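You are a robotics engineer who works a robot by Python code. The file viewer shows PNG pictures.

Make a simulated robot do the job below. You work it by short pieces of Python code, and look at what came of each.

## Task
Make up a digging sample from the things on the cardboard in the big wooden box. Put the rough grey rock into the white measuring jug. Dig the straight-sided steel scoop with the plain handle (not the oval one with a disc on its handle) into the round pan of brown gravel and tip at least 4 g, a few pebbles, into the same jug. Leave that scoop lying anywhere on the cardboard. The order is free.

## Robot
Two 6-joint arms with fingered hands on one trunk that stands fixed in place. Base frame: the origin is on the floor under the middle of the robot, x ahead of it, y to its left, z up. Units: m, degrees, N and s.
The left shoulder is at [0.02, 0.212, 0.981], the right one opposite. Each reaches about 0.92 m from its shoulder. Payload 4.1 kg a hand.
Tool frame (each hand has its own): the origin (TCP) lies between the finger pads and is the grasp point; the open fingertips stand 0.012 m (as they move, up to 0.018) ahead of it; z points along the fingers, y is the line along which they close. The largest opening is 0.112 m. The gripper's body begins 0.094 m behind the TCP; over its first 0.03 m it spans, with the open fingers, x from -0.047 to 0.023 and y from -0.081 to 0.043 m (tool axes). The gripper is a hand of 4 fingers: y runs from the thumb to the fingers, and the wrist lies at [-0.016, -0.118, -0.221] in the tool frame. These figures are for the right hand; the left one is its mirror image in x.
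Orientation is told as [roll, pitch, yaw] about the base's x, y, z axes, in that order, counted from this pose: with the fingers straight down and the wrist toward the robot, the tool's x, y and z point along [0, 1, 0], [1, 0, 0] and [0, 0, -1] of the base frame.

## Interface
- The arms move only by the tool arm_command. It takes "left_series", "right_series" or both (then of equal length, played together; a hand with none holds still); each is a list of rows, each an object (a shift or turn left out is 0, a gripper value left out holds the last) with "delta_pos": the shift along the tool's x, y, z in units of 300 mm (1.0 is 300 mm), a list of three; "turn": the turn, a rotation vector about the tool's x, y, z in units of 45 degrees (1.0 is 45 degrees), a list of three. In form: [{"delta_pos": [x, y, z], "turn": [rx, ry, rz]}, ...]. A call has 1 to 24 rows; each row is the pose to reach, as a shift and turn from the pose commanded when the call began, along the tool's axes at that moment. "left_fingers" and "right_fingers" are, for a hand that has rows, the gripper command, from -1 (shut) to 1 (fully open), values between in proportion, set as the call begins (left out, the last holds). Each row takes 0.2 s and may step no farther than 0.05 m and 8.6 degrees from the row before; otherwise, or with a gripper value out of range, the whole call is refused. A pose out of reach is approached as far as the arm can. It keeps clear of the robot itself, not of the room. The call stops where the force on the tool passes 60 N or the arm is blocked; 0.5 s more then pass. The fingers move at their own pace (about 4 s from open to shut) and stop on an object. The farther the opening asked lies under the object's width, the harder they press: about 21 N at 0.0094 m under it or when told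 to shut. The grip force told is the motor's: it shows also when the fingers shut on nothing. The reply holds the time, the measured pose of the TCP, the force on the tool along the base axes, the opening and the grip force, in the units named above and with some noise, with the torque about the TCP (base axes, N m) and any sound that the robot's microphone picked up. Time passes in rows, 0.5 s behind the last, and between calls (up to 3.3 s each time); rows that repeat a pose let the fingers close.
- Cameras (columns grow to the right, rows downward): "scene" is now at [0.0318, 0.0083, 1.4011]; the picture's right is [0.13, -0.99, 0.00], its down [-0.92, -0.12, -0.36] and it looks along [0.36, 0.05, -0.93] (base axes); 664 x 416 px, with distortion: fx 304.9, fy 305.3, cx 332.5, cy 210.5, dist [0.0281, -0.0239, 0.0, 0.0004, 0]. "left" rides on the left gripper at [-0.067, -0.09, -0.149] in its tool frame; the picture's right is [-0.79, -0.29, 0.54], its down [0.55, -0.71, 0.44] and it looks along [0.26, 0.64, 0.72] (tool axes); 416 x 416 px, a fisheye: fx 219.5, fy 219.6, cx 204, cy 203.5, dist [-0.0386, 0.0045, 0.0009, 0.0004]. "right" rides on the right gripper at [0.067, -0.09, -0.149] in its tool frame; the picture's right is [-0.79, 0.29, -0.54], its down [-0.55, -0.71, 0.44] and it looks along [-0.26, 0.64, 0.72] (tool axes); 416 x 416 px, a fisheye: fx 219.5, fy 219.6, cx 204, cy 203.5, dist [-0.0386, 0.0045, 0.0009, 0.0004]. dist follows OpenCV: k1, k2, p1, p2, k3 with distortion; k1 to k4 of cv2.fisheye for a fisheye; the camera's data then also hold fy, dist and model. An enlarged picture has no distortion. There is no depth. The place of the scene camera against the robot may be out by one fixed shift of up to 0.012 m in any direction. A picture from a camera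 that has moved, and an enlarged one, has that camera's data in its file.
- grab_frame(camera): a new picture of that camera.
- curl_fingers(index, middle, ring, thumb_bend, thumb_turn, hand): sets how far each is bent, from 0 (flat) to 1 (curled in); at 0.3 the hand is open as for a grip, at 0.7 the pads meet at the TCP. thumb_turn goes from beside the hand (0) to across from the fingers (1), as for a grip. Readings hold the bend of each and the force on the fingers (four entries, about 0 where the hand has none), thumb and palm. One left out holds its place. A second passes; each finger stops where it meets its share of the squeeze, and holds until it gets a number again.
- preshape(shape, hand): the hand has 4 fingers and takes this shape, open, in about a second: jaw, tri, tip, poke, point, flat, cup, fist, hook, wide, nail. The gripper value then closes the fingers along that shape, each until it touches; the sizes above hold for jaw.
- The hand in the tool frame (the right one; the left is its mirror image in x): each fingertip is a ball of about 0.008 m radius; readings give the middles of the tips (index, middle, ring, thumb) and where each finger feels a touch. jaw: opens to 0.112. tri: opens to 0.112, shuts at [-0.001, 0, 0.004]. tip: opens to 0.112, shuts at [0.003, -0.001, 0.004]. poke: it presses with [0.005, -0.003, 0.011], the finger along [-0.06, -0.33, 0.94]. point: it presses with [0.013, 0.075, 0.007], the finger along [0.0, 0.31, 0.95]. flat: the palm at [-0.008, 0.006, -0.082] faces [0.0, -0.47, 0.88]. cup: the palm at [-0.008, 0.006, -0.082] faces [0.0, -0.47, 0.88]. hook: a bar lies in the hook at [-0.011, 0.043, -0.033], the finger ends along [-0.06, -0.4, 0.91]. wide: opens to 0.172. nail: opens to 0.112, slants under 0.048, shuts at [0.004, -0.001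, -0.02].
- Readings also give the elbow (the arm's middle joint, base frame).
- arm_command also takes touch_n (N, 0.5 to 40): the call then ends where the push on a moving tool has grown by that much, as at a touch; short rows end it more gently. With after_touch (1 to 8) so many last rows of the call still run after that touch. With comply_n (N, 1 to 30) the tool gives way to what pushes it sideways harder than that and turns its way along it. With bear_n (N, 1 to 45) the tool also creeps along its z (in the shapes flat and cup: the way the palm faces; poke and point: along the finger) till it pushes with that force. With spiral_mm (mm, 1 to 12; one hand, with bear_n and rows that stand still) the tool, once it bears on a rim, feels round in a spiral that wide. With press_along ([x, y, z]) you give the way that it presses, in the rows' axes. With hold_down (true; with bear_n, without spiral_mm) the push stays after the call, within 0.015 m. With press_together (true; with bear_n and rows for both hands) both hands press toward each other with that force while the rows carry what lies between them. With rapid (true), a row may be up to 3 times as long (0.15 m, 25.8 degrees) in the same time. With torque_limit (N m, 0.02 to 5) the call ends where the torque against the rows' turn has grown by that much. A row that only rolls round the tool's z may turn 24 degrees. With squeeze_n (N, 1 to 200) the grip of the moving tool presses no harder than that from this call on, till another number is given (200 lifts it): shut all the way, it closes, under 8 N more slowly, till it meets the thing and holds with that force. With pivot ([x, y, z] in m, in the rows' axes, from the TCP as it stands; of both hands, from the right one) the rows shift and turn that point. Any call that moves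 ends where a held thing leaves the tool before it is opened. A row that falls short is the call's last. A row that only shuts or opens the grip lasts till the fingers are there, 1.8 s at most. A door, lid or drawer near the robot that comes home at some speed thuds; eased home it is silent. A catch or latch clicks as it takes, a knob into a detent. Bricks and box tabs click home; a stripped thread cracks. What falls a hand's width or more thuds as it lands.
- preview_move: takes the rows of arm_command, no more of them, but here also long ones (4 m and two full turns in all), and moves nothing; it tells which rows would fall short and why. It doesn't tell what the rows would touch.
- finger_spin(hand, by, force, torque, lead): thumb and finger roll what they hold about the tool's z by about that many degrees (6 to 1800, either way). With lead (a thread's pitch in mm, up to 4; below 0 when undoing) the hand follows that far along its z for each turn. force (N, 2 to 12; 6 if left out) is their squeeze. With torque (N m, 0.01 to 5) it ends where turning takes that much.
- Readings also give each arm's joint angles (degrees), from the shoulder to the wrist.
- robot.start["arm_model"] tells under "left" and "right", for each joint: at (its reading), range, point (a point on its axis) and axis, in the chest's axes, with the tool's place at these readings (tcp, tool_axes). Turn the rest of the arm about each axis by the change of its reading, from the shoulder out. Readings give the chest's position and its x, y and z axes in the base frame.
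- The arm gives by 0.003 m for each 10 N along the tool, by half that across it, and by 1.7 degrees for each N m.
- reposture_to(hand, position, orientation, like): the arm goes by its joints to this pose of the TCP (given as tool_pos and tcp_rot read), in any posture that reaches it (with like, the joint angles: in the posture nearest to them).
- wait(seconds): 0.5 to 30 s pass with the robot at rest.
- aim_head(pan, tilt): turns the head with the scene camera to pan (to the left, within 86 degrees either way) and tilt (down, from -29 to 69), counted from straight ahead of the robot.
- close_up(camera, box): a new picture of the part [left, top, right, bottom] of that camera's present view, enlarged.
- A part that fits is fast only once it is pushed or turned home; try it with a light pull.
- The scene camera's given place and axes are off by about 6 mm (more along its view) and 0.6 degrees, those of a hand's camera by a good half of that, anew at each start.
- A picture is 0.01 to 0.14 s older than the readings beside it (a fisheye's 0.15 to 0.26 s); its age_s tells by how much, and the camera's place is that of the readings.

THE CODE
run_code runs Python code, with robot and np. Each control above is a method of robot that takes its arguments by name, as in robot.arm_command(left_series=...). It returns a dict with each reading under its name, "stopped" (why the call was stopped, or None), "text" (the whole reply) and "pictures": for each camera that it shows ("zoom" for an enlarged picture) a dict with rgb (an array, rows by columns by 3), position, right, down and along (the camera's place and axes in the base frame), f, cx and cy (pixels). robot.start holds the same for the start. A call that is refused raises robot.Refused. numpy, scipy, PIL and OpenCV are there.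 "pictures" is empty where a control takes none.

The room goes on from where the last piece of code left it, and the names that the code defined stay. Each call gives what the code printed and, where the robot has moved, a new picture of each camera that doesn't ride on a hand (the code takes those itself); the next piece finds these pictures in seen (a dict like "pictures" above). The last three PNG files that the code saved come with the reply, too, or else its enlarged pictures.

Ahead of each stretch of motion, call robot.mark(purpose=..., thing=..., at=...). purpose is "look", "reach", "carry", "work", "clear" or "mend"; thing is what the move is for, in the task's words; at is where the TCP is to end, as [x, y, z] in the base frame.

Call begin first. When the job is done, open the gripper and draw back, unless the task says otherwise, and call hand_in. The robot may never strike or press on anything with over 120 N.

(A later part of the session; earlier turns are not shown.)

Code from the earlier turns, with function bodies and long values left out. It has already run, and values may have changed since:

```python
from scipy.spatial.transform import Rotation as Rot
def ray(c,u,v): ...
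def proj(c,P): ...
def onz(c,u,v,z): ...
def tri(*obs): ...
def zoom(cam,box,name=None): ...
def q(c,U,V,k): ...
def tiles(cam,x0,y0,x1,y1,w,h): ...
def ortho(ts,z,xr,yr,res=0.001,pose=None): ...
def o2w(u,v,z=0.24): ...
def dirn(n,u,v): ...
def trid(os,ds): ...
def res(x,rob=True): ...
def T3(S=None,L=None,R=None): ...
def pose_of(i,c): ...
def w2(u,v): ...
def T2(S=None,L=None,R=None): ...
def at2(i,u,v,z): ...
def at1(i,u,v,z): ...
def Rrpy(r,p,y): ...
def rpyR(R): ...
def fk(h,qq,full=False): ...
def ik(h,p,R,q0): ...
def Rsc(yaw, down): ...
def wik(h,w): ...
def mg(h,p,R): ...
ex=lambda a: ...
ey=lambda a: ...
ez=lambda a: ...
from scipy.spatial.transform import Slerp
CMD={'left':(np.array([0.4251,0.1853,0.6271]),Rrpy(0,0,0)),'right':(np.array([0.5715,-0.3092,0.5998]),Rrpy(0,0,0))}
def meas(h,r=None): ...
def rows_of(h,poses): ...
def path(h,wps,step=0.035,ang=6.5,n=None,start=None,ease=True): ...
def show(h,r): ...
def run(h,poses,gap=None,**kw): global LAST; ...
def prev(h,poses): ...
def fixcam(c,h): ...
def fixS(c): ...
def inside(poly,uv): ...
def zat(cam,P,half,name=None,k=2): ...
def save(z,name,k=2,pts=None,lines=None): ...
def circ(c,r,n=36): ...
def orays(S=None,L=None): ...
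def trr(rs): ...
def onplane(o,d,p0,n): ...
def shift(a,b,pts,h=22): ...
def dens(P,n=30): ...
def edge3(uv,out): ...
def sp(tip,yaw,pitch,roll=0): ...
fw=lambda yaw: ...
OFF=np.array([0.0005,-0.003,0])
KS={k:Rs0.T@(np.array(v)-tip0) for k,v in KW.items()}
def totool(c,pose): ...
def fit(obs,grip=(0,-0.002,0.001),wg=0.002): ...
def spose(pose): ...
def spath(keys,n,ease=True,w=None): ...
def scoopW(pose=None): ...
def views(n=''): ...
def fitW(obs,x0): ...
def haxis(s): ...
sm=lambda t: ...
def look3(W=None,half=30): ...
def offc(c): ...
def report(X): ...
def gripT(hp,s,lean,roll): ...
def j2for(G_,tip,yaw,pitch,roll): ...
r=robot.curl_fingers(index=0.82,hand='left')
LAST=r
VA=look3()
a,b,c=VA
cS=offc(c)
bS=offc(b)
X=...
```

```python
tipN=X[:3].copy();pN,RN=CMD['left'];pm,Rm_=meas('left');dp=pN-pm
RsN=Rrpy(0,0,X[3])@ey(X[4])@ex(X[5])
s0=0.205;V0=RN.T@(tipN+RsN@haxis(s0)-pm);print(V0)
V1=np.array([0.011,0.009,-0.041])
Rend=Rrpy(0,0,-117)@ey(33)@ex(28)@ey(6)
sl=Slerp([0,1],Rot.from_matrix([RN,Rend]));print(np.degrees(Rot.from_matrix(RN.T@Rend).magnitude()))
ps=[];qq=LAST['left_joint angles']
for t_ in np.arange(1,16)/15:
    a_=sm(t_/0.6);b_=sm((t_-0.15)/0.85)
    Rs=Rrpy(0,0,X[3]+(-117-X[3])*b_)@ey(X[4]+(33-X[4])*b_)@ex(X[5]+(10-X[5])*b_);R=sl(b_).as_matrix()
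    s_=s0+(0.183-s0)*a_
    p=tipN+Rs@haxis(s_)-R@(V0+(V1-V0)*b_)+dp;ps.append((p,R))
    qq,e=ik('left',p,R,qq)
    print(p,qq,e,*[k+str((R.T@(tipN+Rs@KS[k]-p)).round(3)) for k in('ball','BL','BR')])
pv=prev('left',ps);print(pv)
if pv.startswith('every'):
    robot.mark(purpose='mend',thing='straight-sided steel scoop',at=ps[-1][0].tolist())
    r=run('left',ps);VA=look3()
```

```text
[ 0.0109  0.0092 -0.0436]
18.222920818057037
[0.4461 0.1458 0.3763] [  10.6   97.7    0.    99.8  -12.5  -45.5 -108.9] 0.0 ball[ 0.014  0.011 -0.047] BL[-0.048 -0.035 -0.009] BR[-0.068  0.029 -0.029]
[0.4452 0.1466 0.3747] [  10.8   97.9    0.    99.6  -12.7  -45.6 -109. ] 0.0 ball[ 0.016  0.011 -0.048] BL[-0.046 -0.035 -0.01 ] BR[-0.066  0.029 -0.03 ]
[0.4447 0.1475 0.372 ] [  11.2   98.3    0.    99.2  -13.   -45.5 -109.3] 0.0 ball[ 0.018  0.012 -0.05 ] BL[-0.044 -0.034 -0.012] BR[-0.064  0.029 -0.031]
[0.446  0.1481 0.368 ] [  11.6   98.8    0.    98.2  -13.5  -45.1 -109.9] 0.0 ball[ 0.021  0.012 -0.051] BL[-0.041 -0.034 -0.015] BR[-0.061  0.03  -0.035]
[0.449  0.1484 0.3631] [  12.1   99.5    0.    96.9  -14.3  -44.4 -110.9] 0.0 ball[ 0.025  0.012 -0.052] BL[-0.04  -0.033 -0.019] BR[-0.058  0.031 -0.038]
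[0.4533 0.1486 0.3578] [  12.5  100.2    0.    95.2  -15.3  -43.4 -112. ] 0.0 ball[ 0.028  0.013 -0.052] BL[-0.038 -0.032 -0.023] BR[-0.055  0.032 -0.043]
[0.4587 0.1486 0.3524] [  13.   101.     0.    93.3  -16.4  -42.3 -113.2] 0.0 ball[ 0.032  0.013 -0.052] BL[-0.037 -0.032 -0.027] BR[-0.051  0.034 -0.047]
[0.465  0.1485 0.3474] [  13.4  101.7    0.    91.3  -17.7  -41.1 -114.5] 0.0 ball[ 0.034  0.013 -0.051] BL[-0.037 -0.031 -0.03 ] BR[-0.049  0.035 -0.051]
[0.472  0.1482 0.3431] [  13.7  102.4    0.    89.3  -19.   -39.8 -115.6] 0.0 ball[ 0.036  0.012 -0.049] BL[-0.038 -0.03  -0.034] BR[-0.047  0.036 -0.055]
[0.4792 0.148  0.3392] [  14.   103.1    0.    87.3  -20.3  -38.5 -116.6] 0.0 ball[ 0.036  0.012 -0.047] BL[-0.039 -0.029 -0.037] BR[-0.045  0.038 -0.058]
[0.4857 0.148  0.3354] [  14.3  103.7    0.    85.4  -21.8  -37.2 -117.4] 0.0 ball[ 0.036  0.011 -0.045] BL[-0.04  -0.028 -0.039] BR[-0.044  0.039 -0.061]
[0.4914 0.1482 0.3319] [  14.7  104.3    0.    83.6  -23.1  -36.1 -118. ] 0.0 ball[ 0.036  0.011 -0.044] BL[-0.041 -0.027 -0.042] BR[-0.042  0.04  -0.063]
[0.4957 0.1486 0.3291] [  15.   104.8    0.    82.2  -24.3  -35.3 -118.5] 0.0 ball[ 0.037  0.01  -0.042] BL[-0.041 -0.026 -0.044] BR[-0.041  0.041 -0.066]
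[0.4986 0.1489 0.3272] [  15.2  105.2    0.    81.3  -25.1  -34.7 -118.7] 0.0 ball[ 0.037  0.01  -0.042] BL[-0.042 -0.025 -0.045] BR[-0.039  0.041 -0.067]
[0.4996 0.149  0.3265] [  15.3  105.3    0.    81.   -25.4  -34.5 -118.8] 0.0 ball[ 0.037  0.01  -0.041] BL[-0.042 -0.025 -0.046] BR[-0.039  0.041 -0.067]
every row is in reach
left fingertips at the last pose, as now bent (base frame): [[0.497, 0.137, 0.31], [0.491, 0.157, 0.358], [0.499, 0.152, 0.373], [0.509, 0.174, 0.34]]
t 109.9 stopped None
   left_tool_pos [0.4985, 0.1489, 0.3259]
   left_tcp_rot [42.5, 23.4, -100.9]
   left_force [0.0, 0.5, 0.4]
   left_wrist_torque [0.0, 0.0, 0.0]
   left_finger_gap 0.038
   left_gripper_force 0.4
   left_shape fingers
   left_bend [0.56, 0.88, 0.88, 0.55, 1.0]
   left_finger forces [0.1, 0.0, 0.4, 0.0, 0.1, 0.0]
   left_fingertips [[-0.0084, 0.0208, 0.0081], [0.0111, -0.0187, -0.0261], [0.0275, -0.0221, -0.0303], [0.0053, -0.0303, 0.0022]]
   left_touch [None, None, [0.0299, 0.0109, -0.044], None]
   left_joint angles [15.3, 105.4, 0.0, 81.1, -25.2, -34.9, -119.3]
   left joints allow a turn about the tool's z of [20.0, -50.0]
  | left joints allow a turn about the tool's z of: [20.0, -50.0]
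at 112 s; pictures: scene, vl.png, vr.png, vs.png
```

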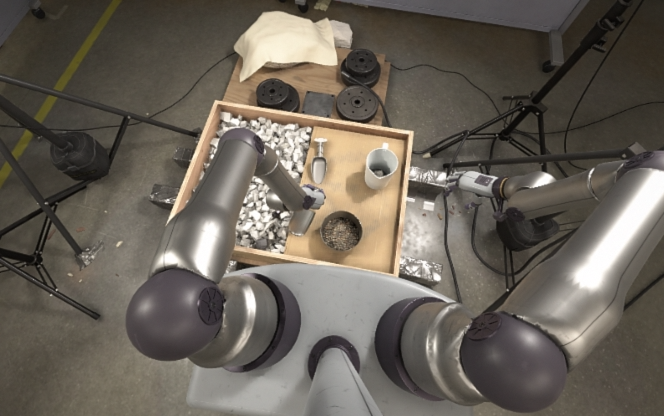

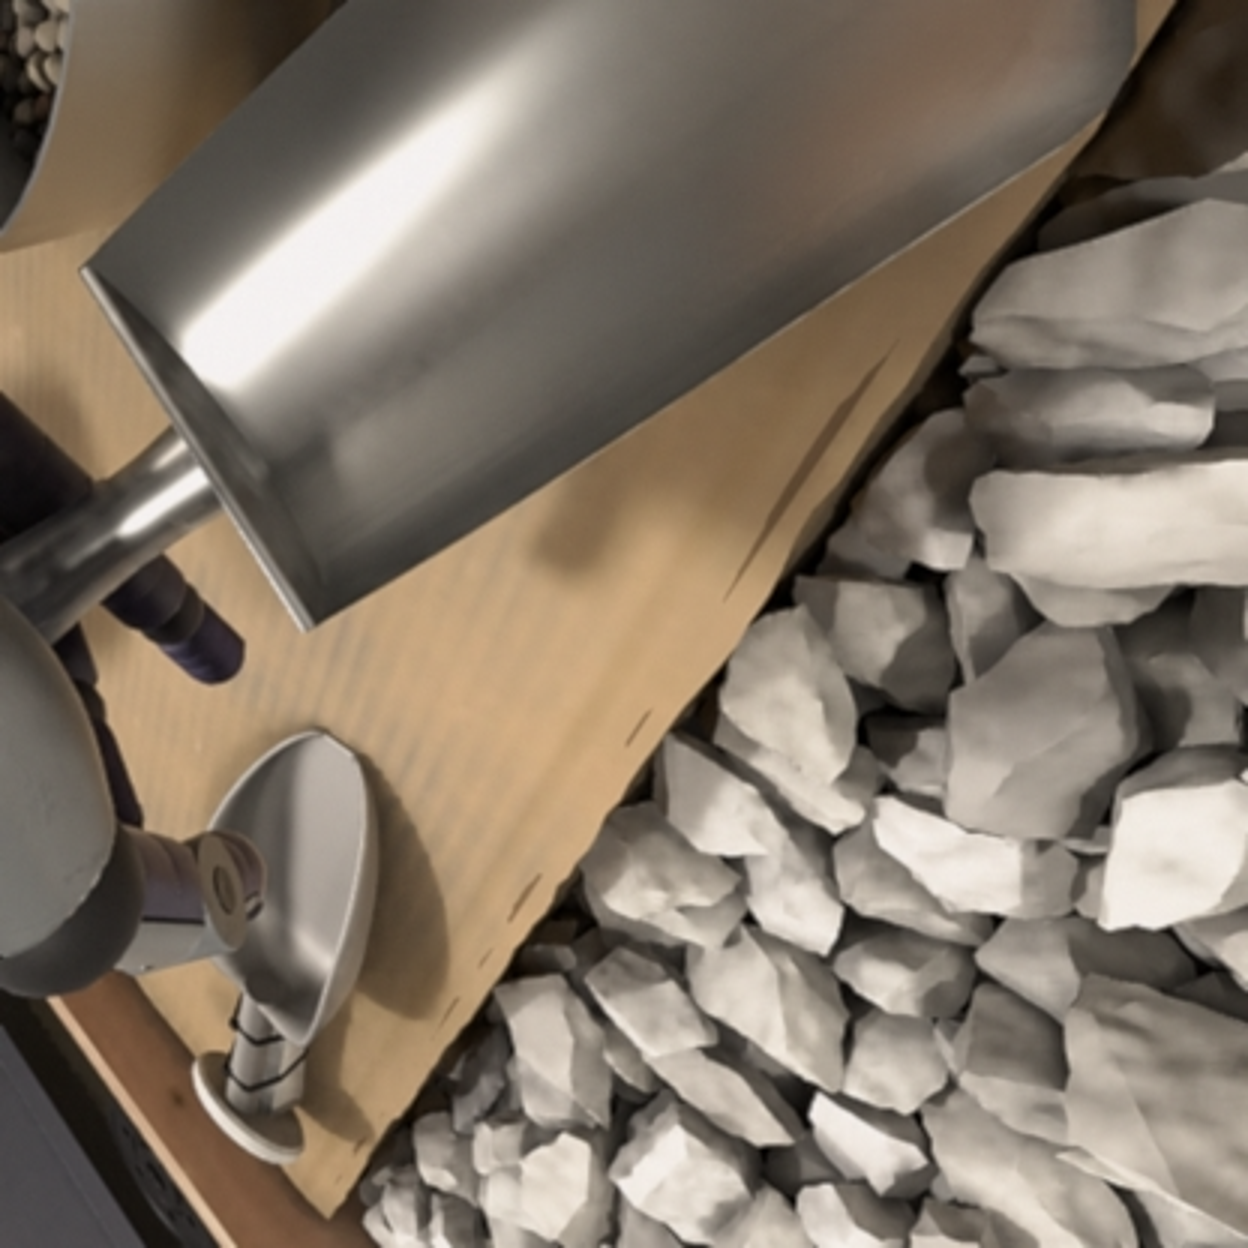

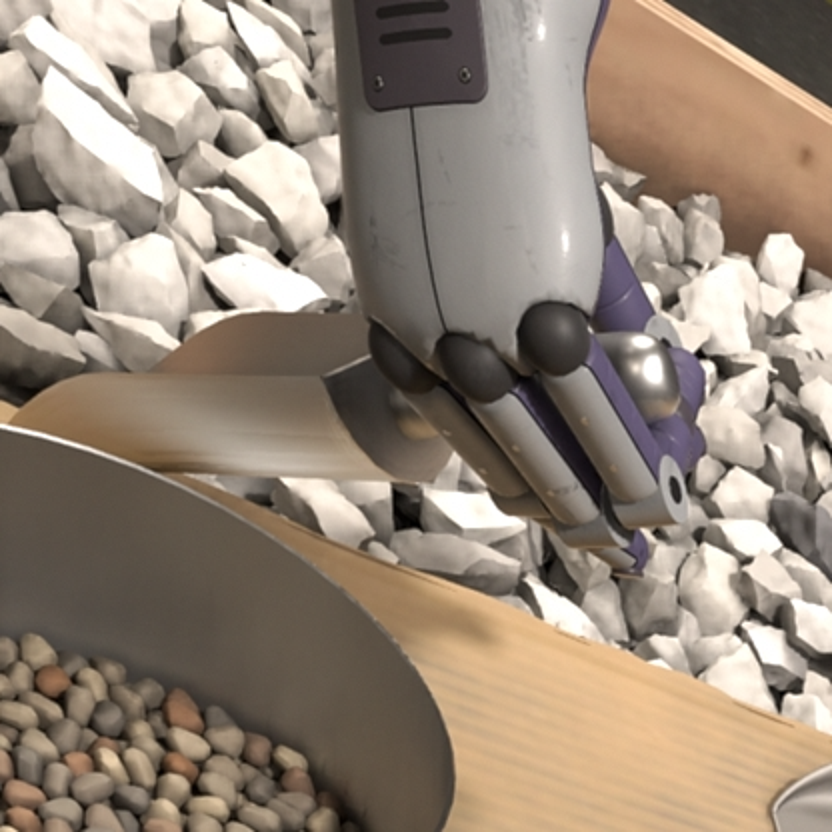

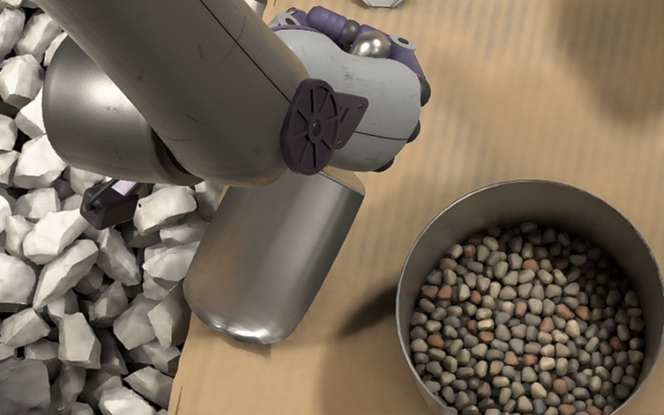

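```python
r=robot.curl_fingers(index=0.88,hand='left');LAST=r;show('left',r)
G=robot.grab_frame(camera='left')['pictures']['left'];save(G,'g',2)
```

```text
t 116.2 stopped None
   left_tool_pos [0.4987, 0.1488, 0.3259]
   left_tcp_rot [42.7, 23.4, -100.8]
   left_force [-0.6, 0.0, -0.3]
   left_mean force [0.27, -0.24, -0.67]
   left_wrist_torque [0.03, 0.0, 0.0]
   left_finger_gap 0.0153
   left_gripper_force 0.8
   left_shape fingers
   left_bend [0.88, 0.88, 0.89, 0.5, 1.0]
   left_finger forces [0.1, 0.0, 0.6, 0.0, 0.1, 0.1]
   left_fingertips [[-0.0045, -0.0188, -0.0235], [0.0111, -0.0187, -0.0261], [0.0266, -0.0245, -0.0324], [0.0053, -0.0303, 0.0022]]
   left_touch [None, None, [0.0307, 0.0072, -0.044], None]
   left_joint angles [15.3, 105.4, 0.0, 81.1, -25.2, -34.9, -119.3]
at 116 s; pictures: scene, g.png
```

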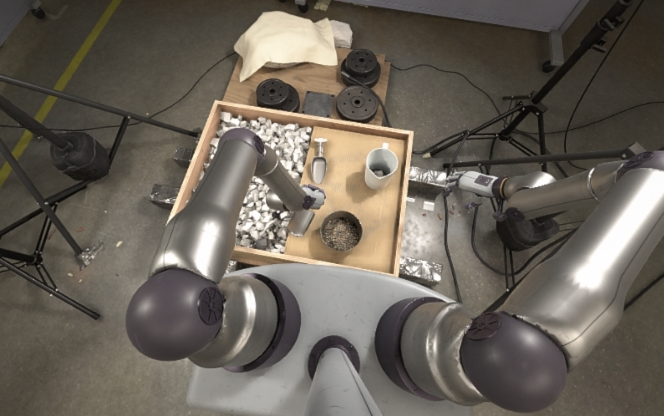

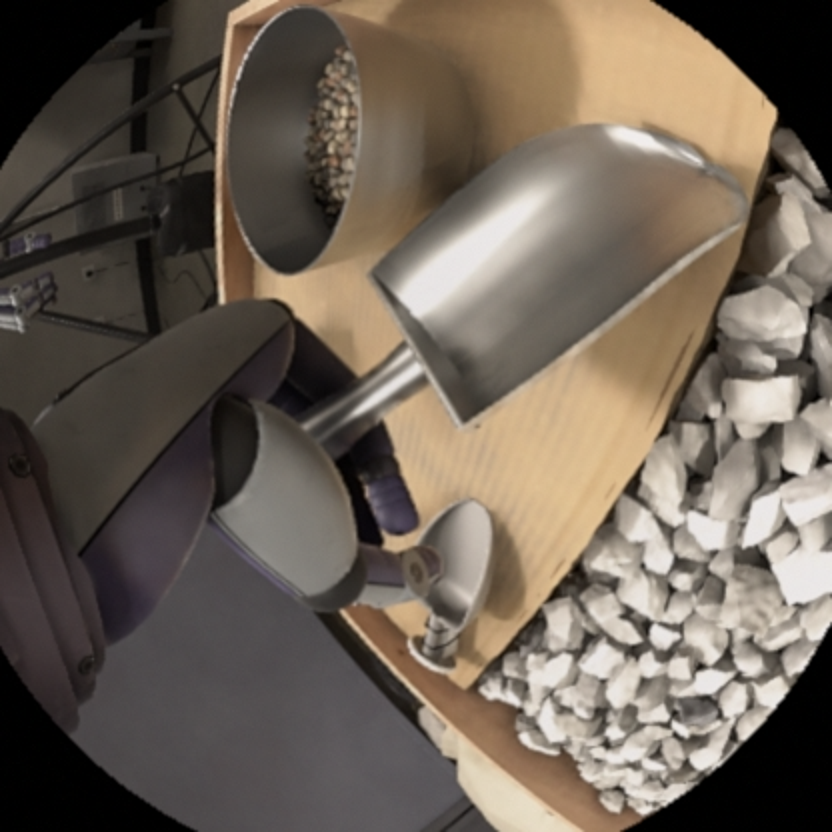

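```python
def look3(W=None,half=30,cen=None):
    p,R=meas('left')
    a=fixcam(zoom('left',[165,50,385,235]),'left');save(a,'vl',3,W)
    cen=p+R@np.array([-0.07,0,-0.04]) if cen is None else cen
    b=zat('right',cen,half);save(b,'vr',2,None if W is None else W-OFF)
    c=zat('scene',cen,32);save(c,'vs',2,None if W is None else W-OFF)
    return a,offc(b),offc(c)
VA=look3()
```

```text
at 121 s; pictures: vl.png, vr.png, vs.png
```

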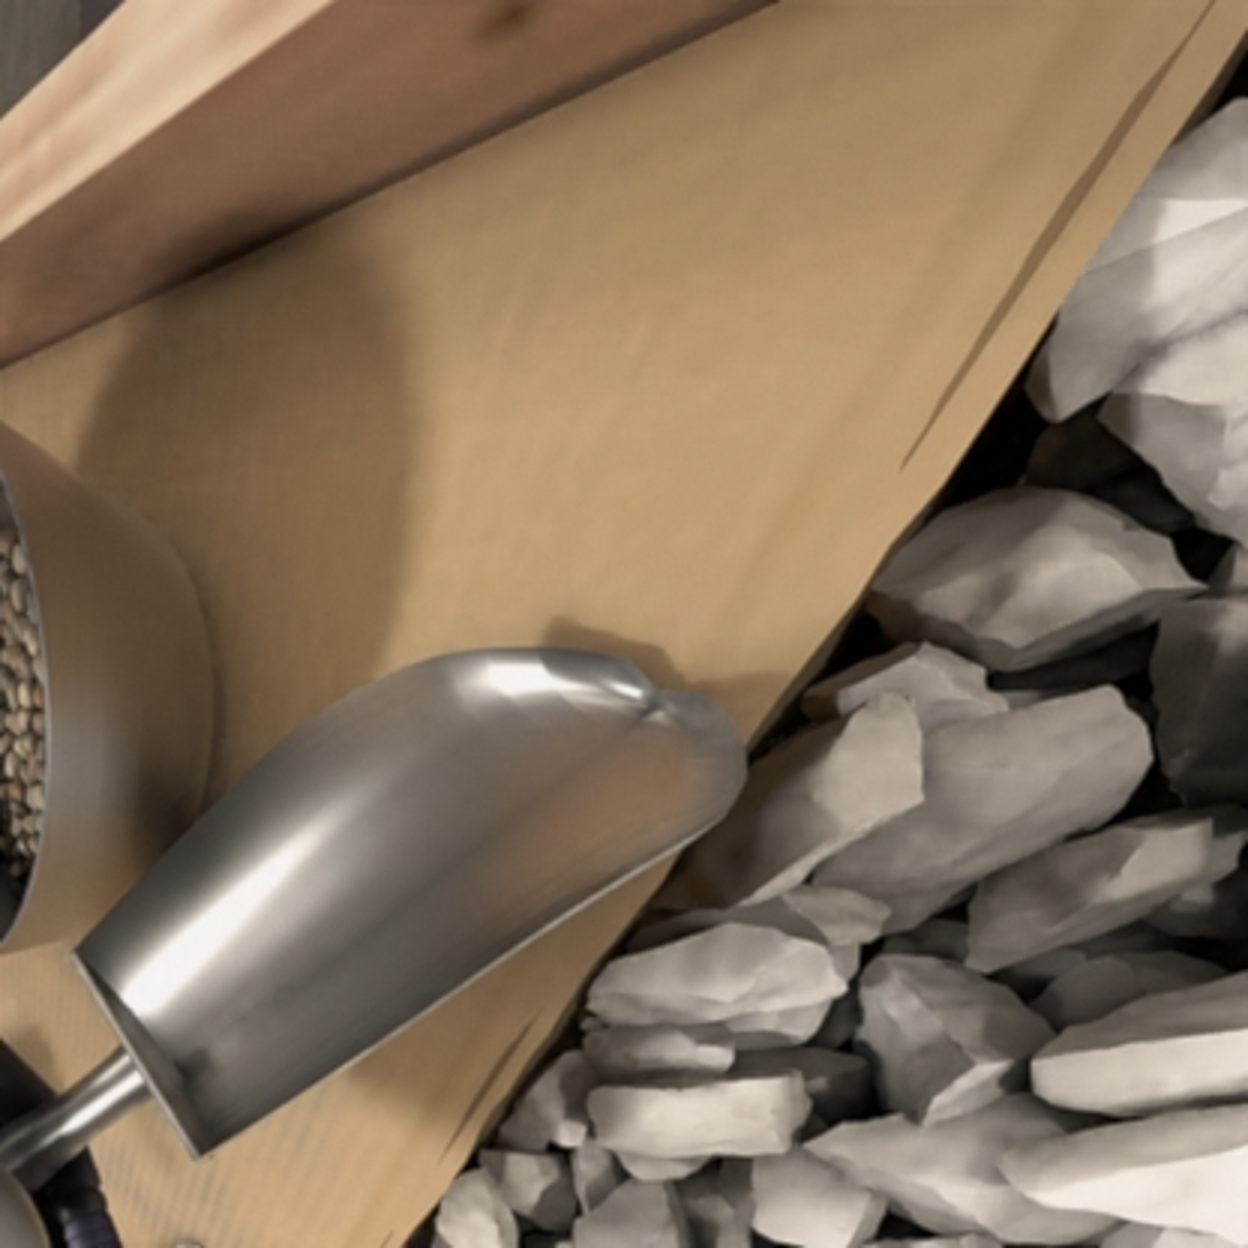

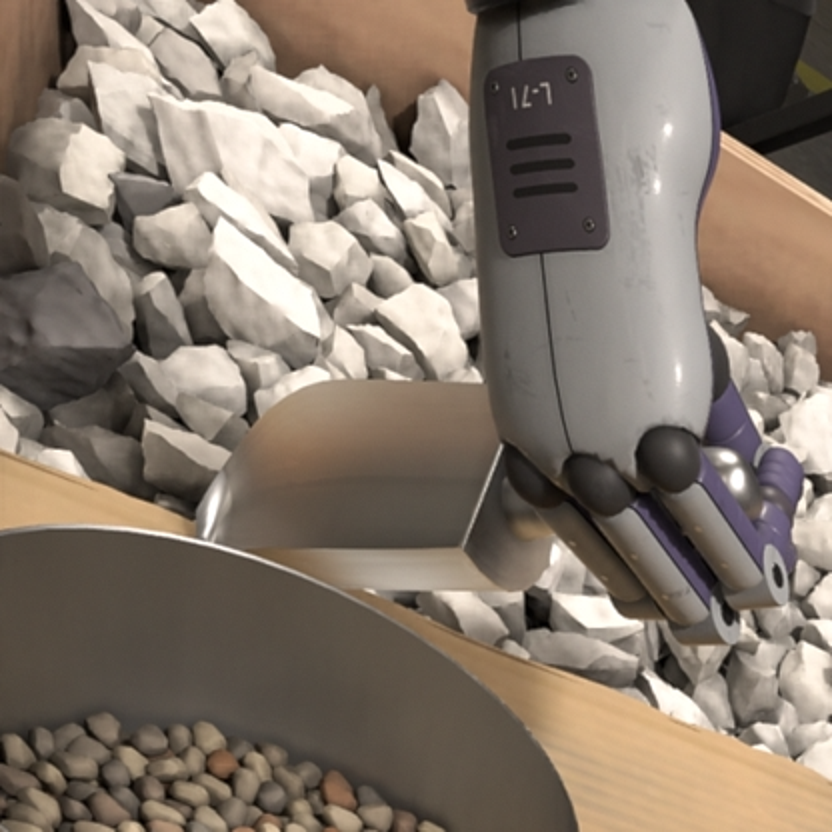

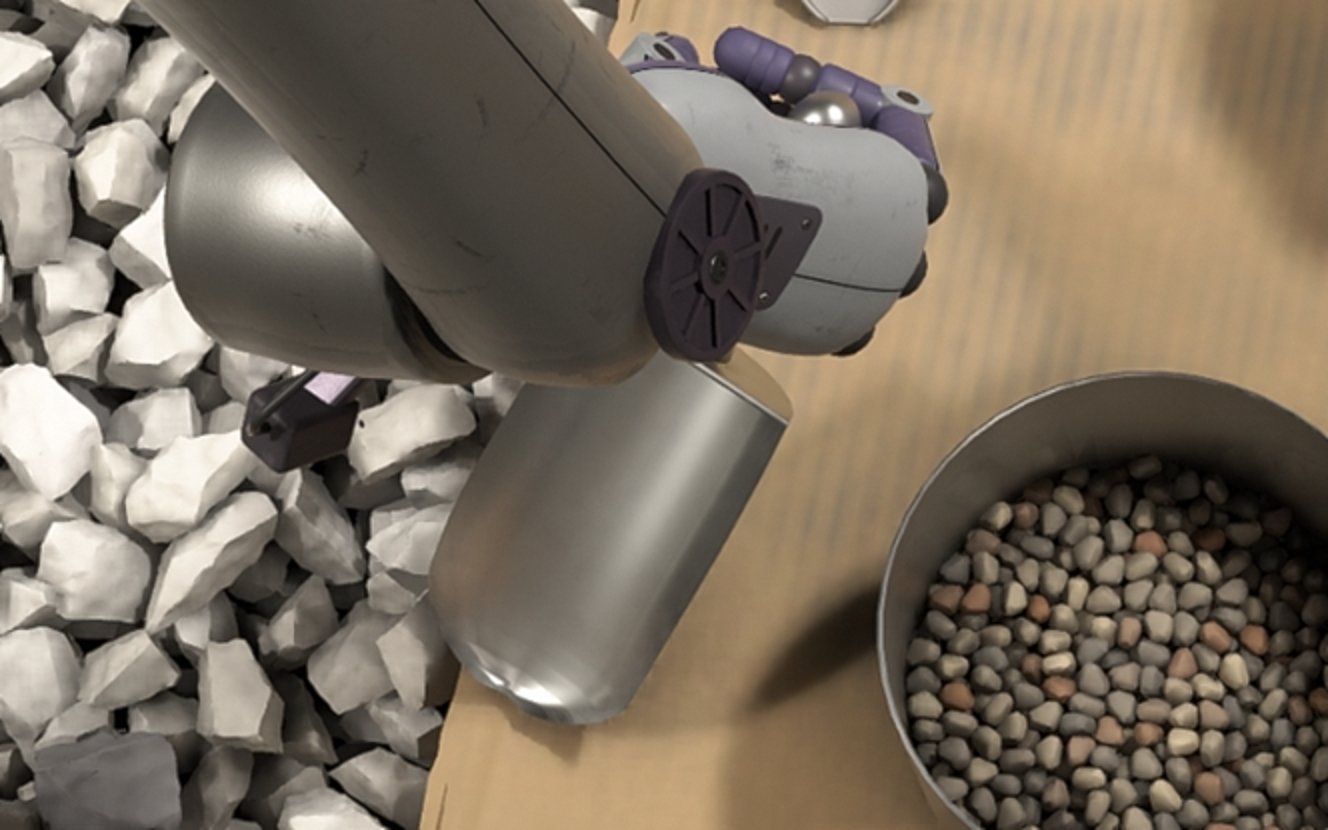

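```python
a,bS,cS=VA
X=fitW([('BL',ray(*q(a,198,1159,3)),.001),('BR',ray(*q(a,75,955,3)),.001),('tip',ray(*q(a,662,685,3)),.002),('BR',ray(*q(bS,464,547,2)),.002),('BR',ray(*q(cS,789,422,2)),.002),('tip',ray(*q(cS,502,692,2)),.002)],X);report(X)
r=robot.curl_fingers(thumb_bend=0.42,hand='left');LAST=r;show('left',r)
r=robot.curl_fingers(index=1,middle=1,ring=1,hand='left');LAST=r;show('left',r)
VA=look3()
```

```text
tip,yaw,pitch,roll [   0.3395    0.203     0.2392 -116.865    32.6275   17.5467] res [0.132  0.3493 1.8758 1.3232 1.9437 1.2021]
BL [0.4277 0.1847 0.3453] tool [-0.05   -0.0278 -0.0586]
BR [0.408  0.1199 0.328 ] tool [-0.048   0.0409 -0.0714]
tip [0.3395 0.203  0.2392] tool [-0.1827  0.0129 -0.0477]
grip [0.4445 0.1429 0.3423] tool [-0.0238  0.0081 -0.0511]
ball [0.4811 0.1235 0.3731] tool [ 0.0278  0.0071 -0.0486]
[[ 0.9931  0.0217 -0.1151]
 [-0.0002  0.983   0.1836]
 [ 0.1172 -0.1823  0.9762]]
t 126.1 stopped None
   left_tool_pos [0.4986, 0.1488, 0.3258]
   left_tcp_rot [42.7, 23.4, -100.8]
   left_force [1.5, -0.3, -0.2]
   left_mean force [0.11, -0.17, -0.28]
   left_wrist_torque [0.03, 0.04, 0.02]
   left_finger_gap 0.0281
   left_gripper_force 0.3
   left_shape fingers
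   left_bend [0.88, 0.88, 0.88, 0.33, 1.0]
   left_finger forces [0.0, 0.0, 0.4, 0.0, 0.0, 0.0]
   left_fingertips [[-0.0051, -0.0199, -0.025], [0.0111, -0.0187, -0.0261], [0.0266, -0.0227, -0.0308], [0.0072, -0.05, 0.0031]]
   left_touch [None, None, [0.0277, 0.0111, -0.0438], None]
   left_joint angles [15.3, 105.4, 0.0, 81.1, -25.2, -34.9, -119.3]
t 127.5 stopped None
   left_tool_pos [0.4987, 0.1488, 0.3259]
   left_tcp_rot [42.7, 23.4, -100.8]
   left_force [0.3, -0.3, 0.2]
   left_mean force [0.46, -0.11, 0.0]
   left_wrist_torque [0.02, 0.03, 0.02]
   left_finger_gap 0.0393
   left_gripper_force 0.8
   left_shape fingers
   left_bend [0.95, 0.99, 0.98, 0.33, 1.0]
   left_finger forces [0.0, 0.0, 0.8, 0.0, 0.0, 0.0]
   left_fingertips [[-0.0053, -0.0231, -0.0396], [0.0112, -0.0253, -0.0485], [0.0276, -0.0281, -0.0519], [0.0072, -0.0539, 0.0011]]
   left_touch [None, None, [0.0258, 0.0164, -0.0615], None]
   left_joint angles [15.3, 105.4, 0.0, 81.1, -25.1, -34.9, -119.3]
at 129 s; pictures: scene, vl.png, vr.png, vs.png
```

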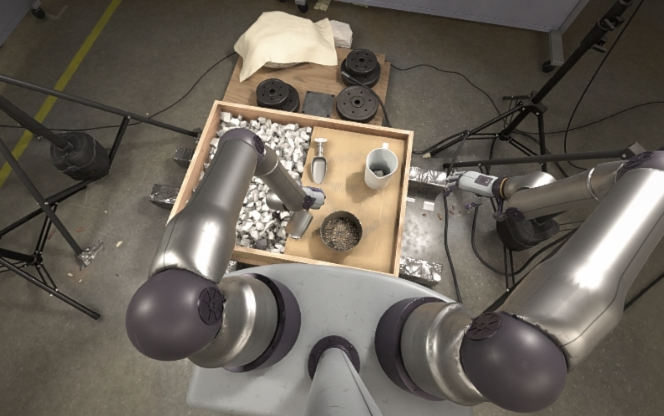

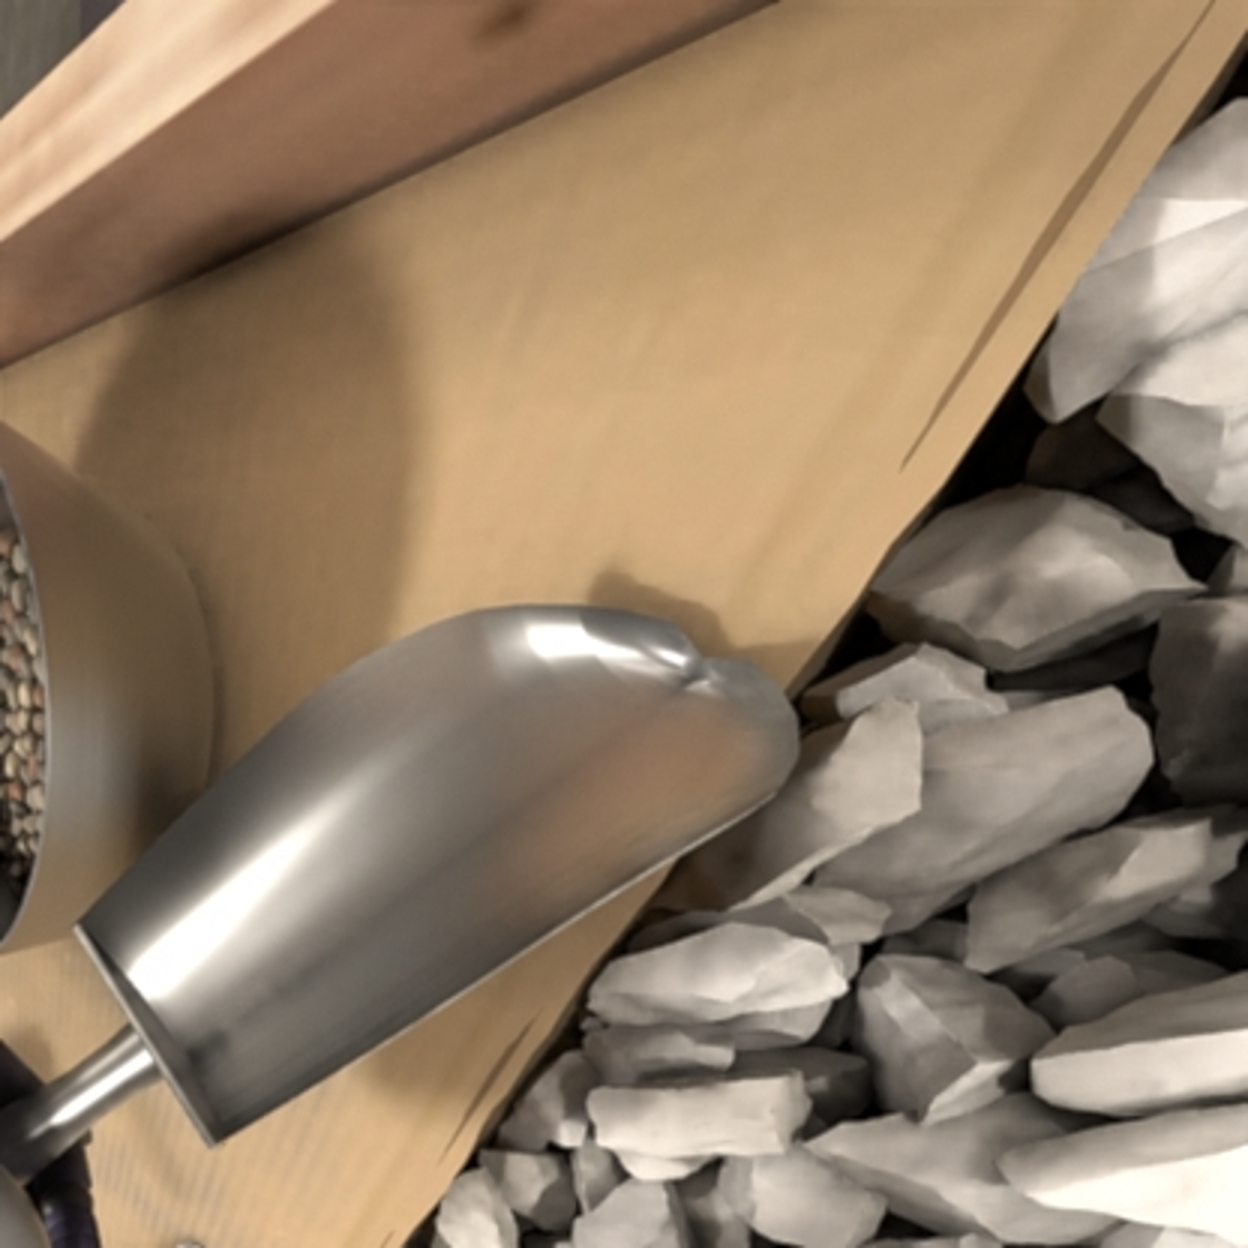

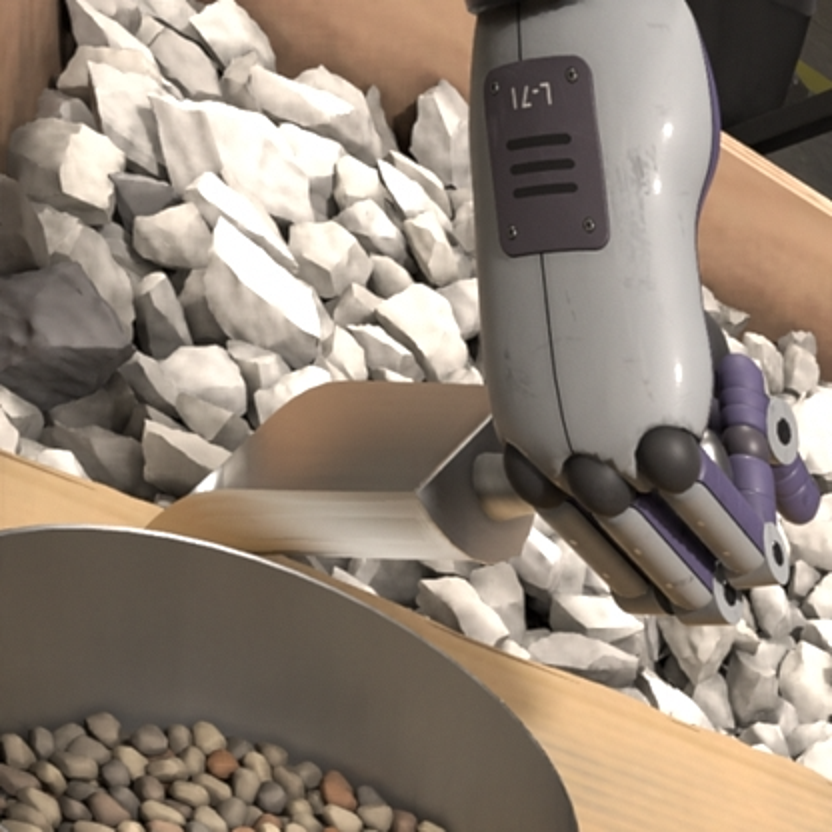

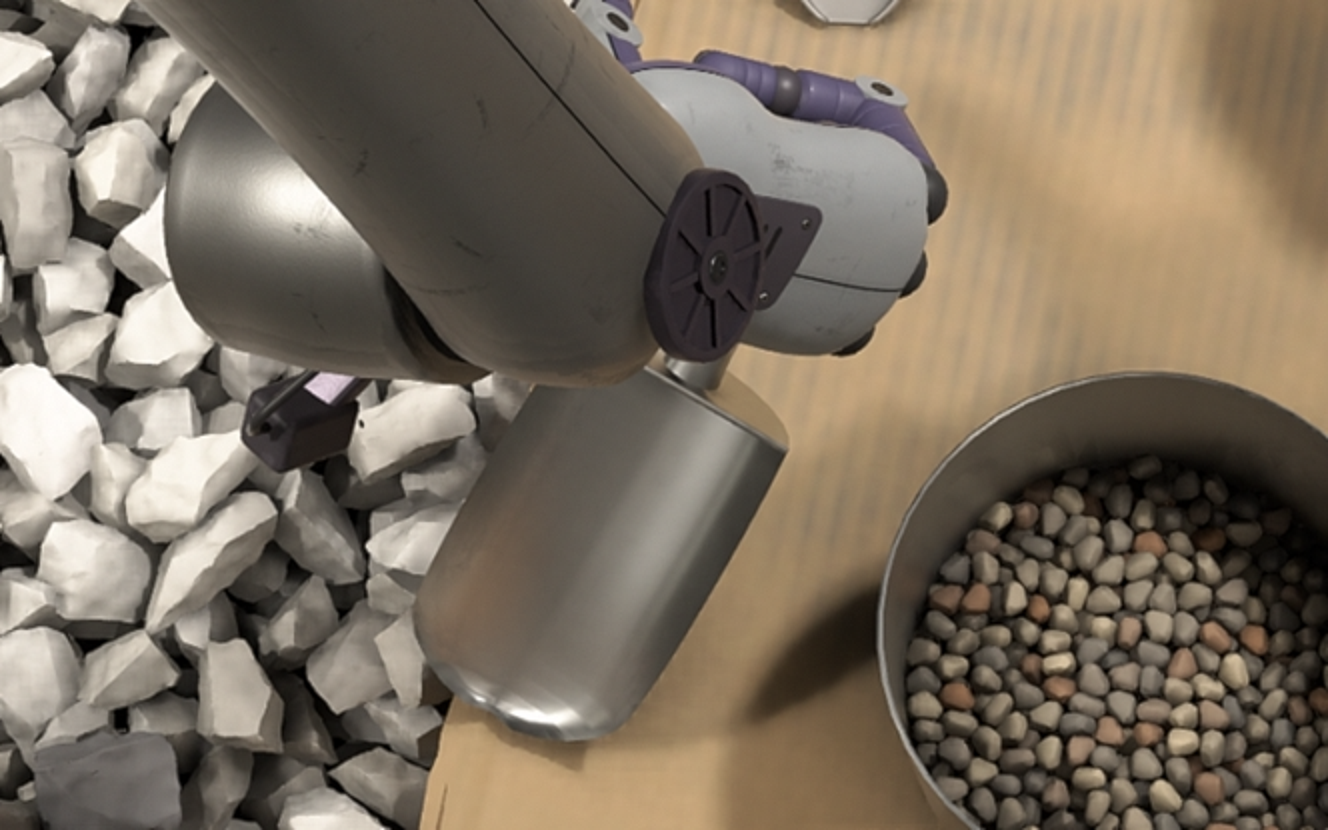

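```python
a,bS,cS=VA
X=fitW([('BL',ray(*q(a,214,1147,3)),.001),('BR',ray(*q(a,77,925,3)),.001),('tip',ray(*q(a,706,652,3)),.002),('BR',ray(*q(bS,417,491,2)),.002),('BR',ray(*q(cS,786,450,2)),.002),('tip',ray(*q(cS,492,714,2)),.002)],X);report(X)
a2=zoom('left',[165,50,385,235]);shift(a['rgb'],a2['rgb'],dict(tip=(235,222),BL=(71,372)))
D1=zat('left',meas('left')[0]+meas('left')[1]@np.array([-0.01,0.0,-0.055]),65,'d1',2)
D2=zat('right',meas('left')[0]+meas('left')[1]@np.array([0.02,0.0,-0.055]),13,'d2',2)
```

```text
tip,yaw,pitch,roll [   0.3338    0.206     0.2393 -118.6248   33.6087   13.3059] res [0.5139 1.0168 1.3686 1.198  0.9544 0.9044]
BL [0.4222 0.188  0.3453] tool [-0.055  -0.0299 -0.062 ]
BR [0.3977 0.1238 0.3323] tool [-0.0538  0.0373 -0.0811]
tip [0.3338 0.206  0.2393] tool [-0.1876  0.0112 -0.0513]
grip [0.436  0.145  0.3448] tool [-0.0288  0.0067 -0.0585]
ball [0.4716 0.125  0.3763] tool [ 0.0228  0.0061 -0.0574]
[[ 0.9958  0.0109 -0.0904]
 [ 0.0141  0.9622  0.2721]
 [ 0.0899 -0.2723  0.958 ]]
tip 13.25 -8.75 0.82
BL 5.5 0.0 0.95
at 133 s; pictures: d1.png, d2.png
```

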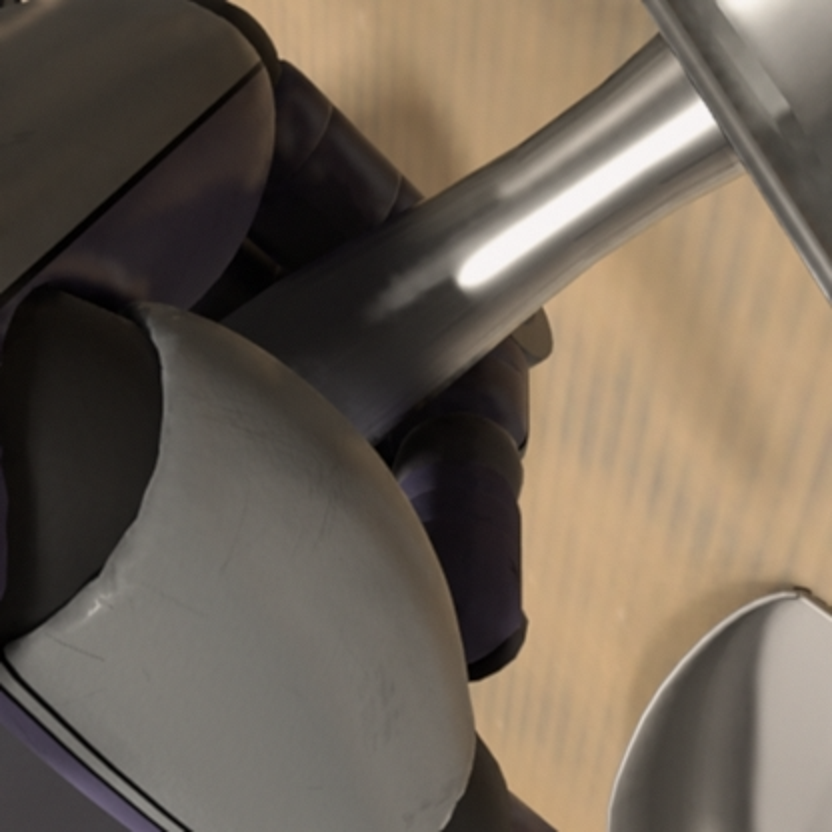

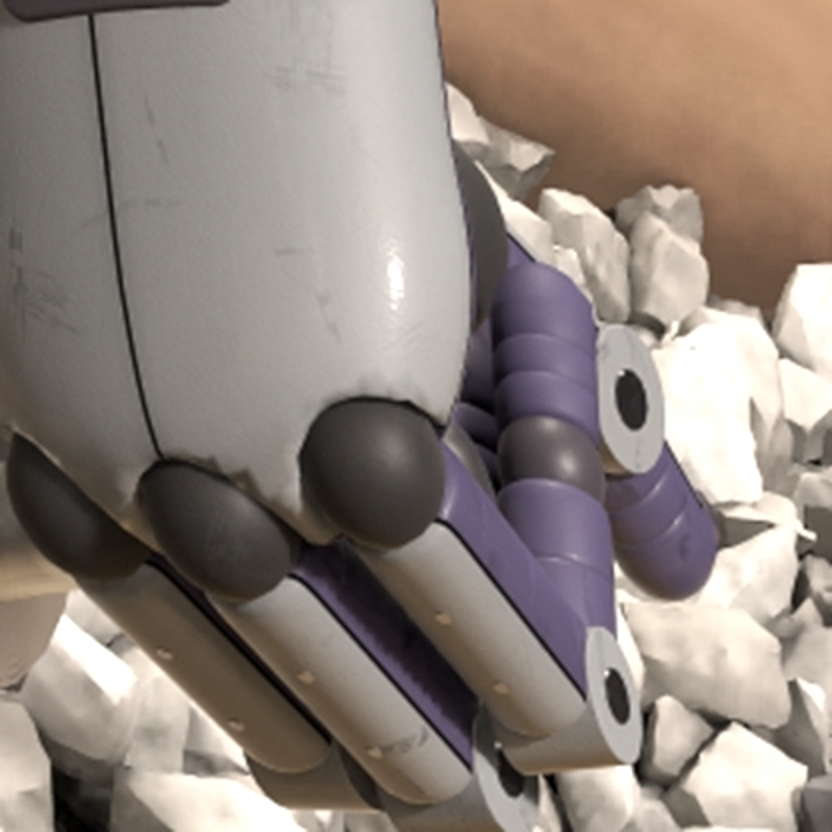

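```python
tipN=np.array([0.3285,0.2085,0.239]);pN,RN=CMD['left'];pm,Rm_=meas('left');dp=pN-pm
X0=np.array([-118.6,32.5,12.])
RsN=Rrpy(0,0,X0[0])@ey(X0[1])@ex(X0[2])
s0=0.186;V0=RN.T@(tipN+RsN@haxis(s0)-pm);print(V0)
V1=np.array([-0.005,0.006,-0.058])
Rend=Rrpy(0,0,-88)@ey(47)@ex(20)@ey(-3)
sl=Slerp([0,1],Rot.from_matrix([RN,Rend]));print(np.degrees(Rot.from_matrix(RN.T@Rend).magnitude()))
ps=[];qq=LAST['left_joint angles']
for t_ in np.arange(1,17)/16:
    b_=sm(t_/0.7);a_=0.25*sm(t_/0.5)+0.75*sm((t_-0.45)/0.55)
    Rs=Rrpy(0,0,X0[0]+(-88-X0[0])*b_)@ey(X0[1]+(47-X0[1])*b_)@ex(X0[2]+(5-X0[2])*b_);R=sl(b_).as_matrix()
    s_=s0+(0.161-s0)*a_
    p=tipN+Rs@haxis(s_)-R@(V0+(V1-V0)*b_)+dp;ps.append((p,R))
    qq,e=ik('left',p,R,qq)
print(p,qq,e,*[k+str((R.T@(tipN+Rs@KS[k]-p)).round(3)) for k in('ball','BL','BR')])
pv=prev('left',ps);print(pv)
if pv.startswith('every'):
    robot.mark(purpose='mend',thing='straight-sided steel scoop',at=ps[-1][0].tolist())
    r=run('left',ps);VA=look3()
```

```text
[-0.0052  0.0064 -0.0577]
28.531346100442725
[0.4614 0.2375 0.3385] [  27.1  103.     0.    91.5  -23.2  -56.  -108.6] 0.0 ball[ 0.042  0.005 -0.064] BL[-0.037 -0.03  -0.058] BR[-0.037  0.037 -0.076]
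every row is in reach
left fingertips at the last pose, as now bent (base frame): [[0.42, 0.239, 0.373], [0.43, 0.241, 0.385], [0.437, 0.242, 0.401], [0.453, 0.291, 0.356]]
t 140.8 stopped None
   left_tool_pos [0.4591, 0.237, 0.3385]
   left_tcp_rot [46.1, 13.4, -73.1]
   left_force [0.4, 0.7, -0.6]
   left_wrist_torque [0.03, 0.02, 0.0]
   left_finger_gap 0.0491
   left_gripper_force 0.2
   left_shape fingers
   left_bend [0.98, 1.0, 1.0, 0.34, 1.0]
   left_finger forces [0.4, 0.2, 0.2, 0.0, 0.0, 0.0]
   left_fingertips [[-0.0054, -0.0191, -0.0484], [0.0103, -0.0237, -0.0498], [0.0265, -0.0271, -0.0557], [0.0092, -0.0568, 0.0019]]
   left_touch [[-0.0062, 0.0043, -0.0506], None, None, None]
   left_joint angles [27.3, 103.2, 0.0, 91.6, -23.6, -56.4, -108.8]
   left joints allow a turn about the tool's z of [40.0, -50.0]
  | left joints allow a turn about the tool's z of: [40.0, -50.0]
at 142 s; pictures: scene, vl.png, vr.png, vs.png
```

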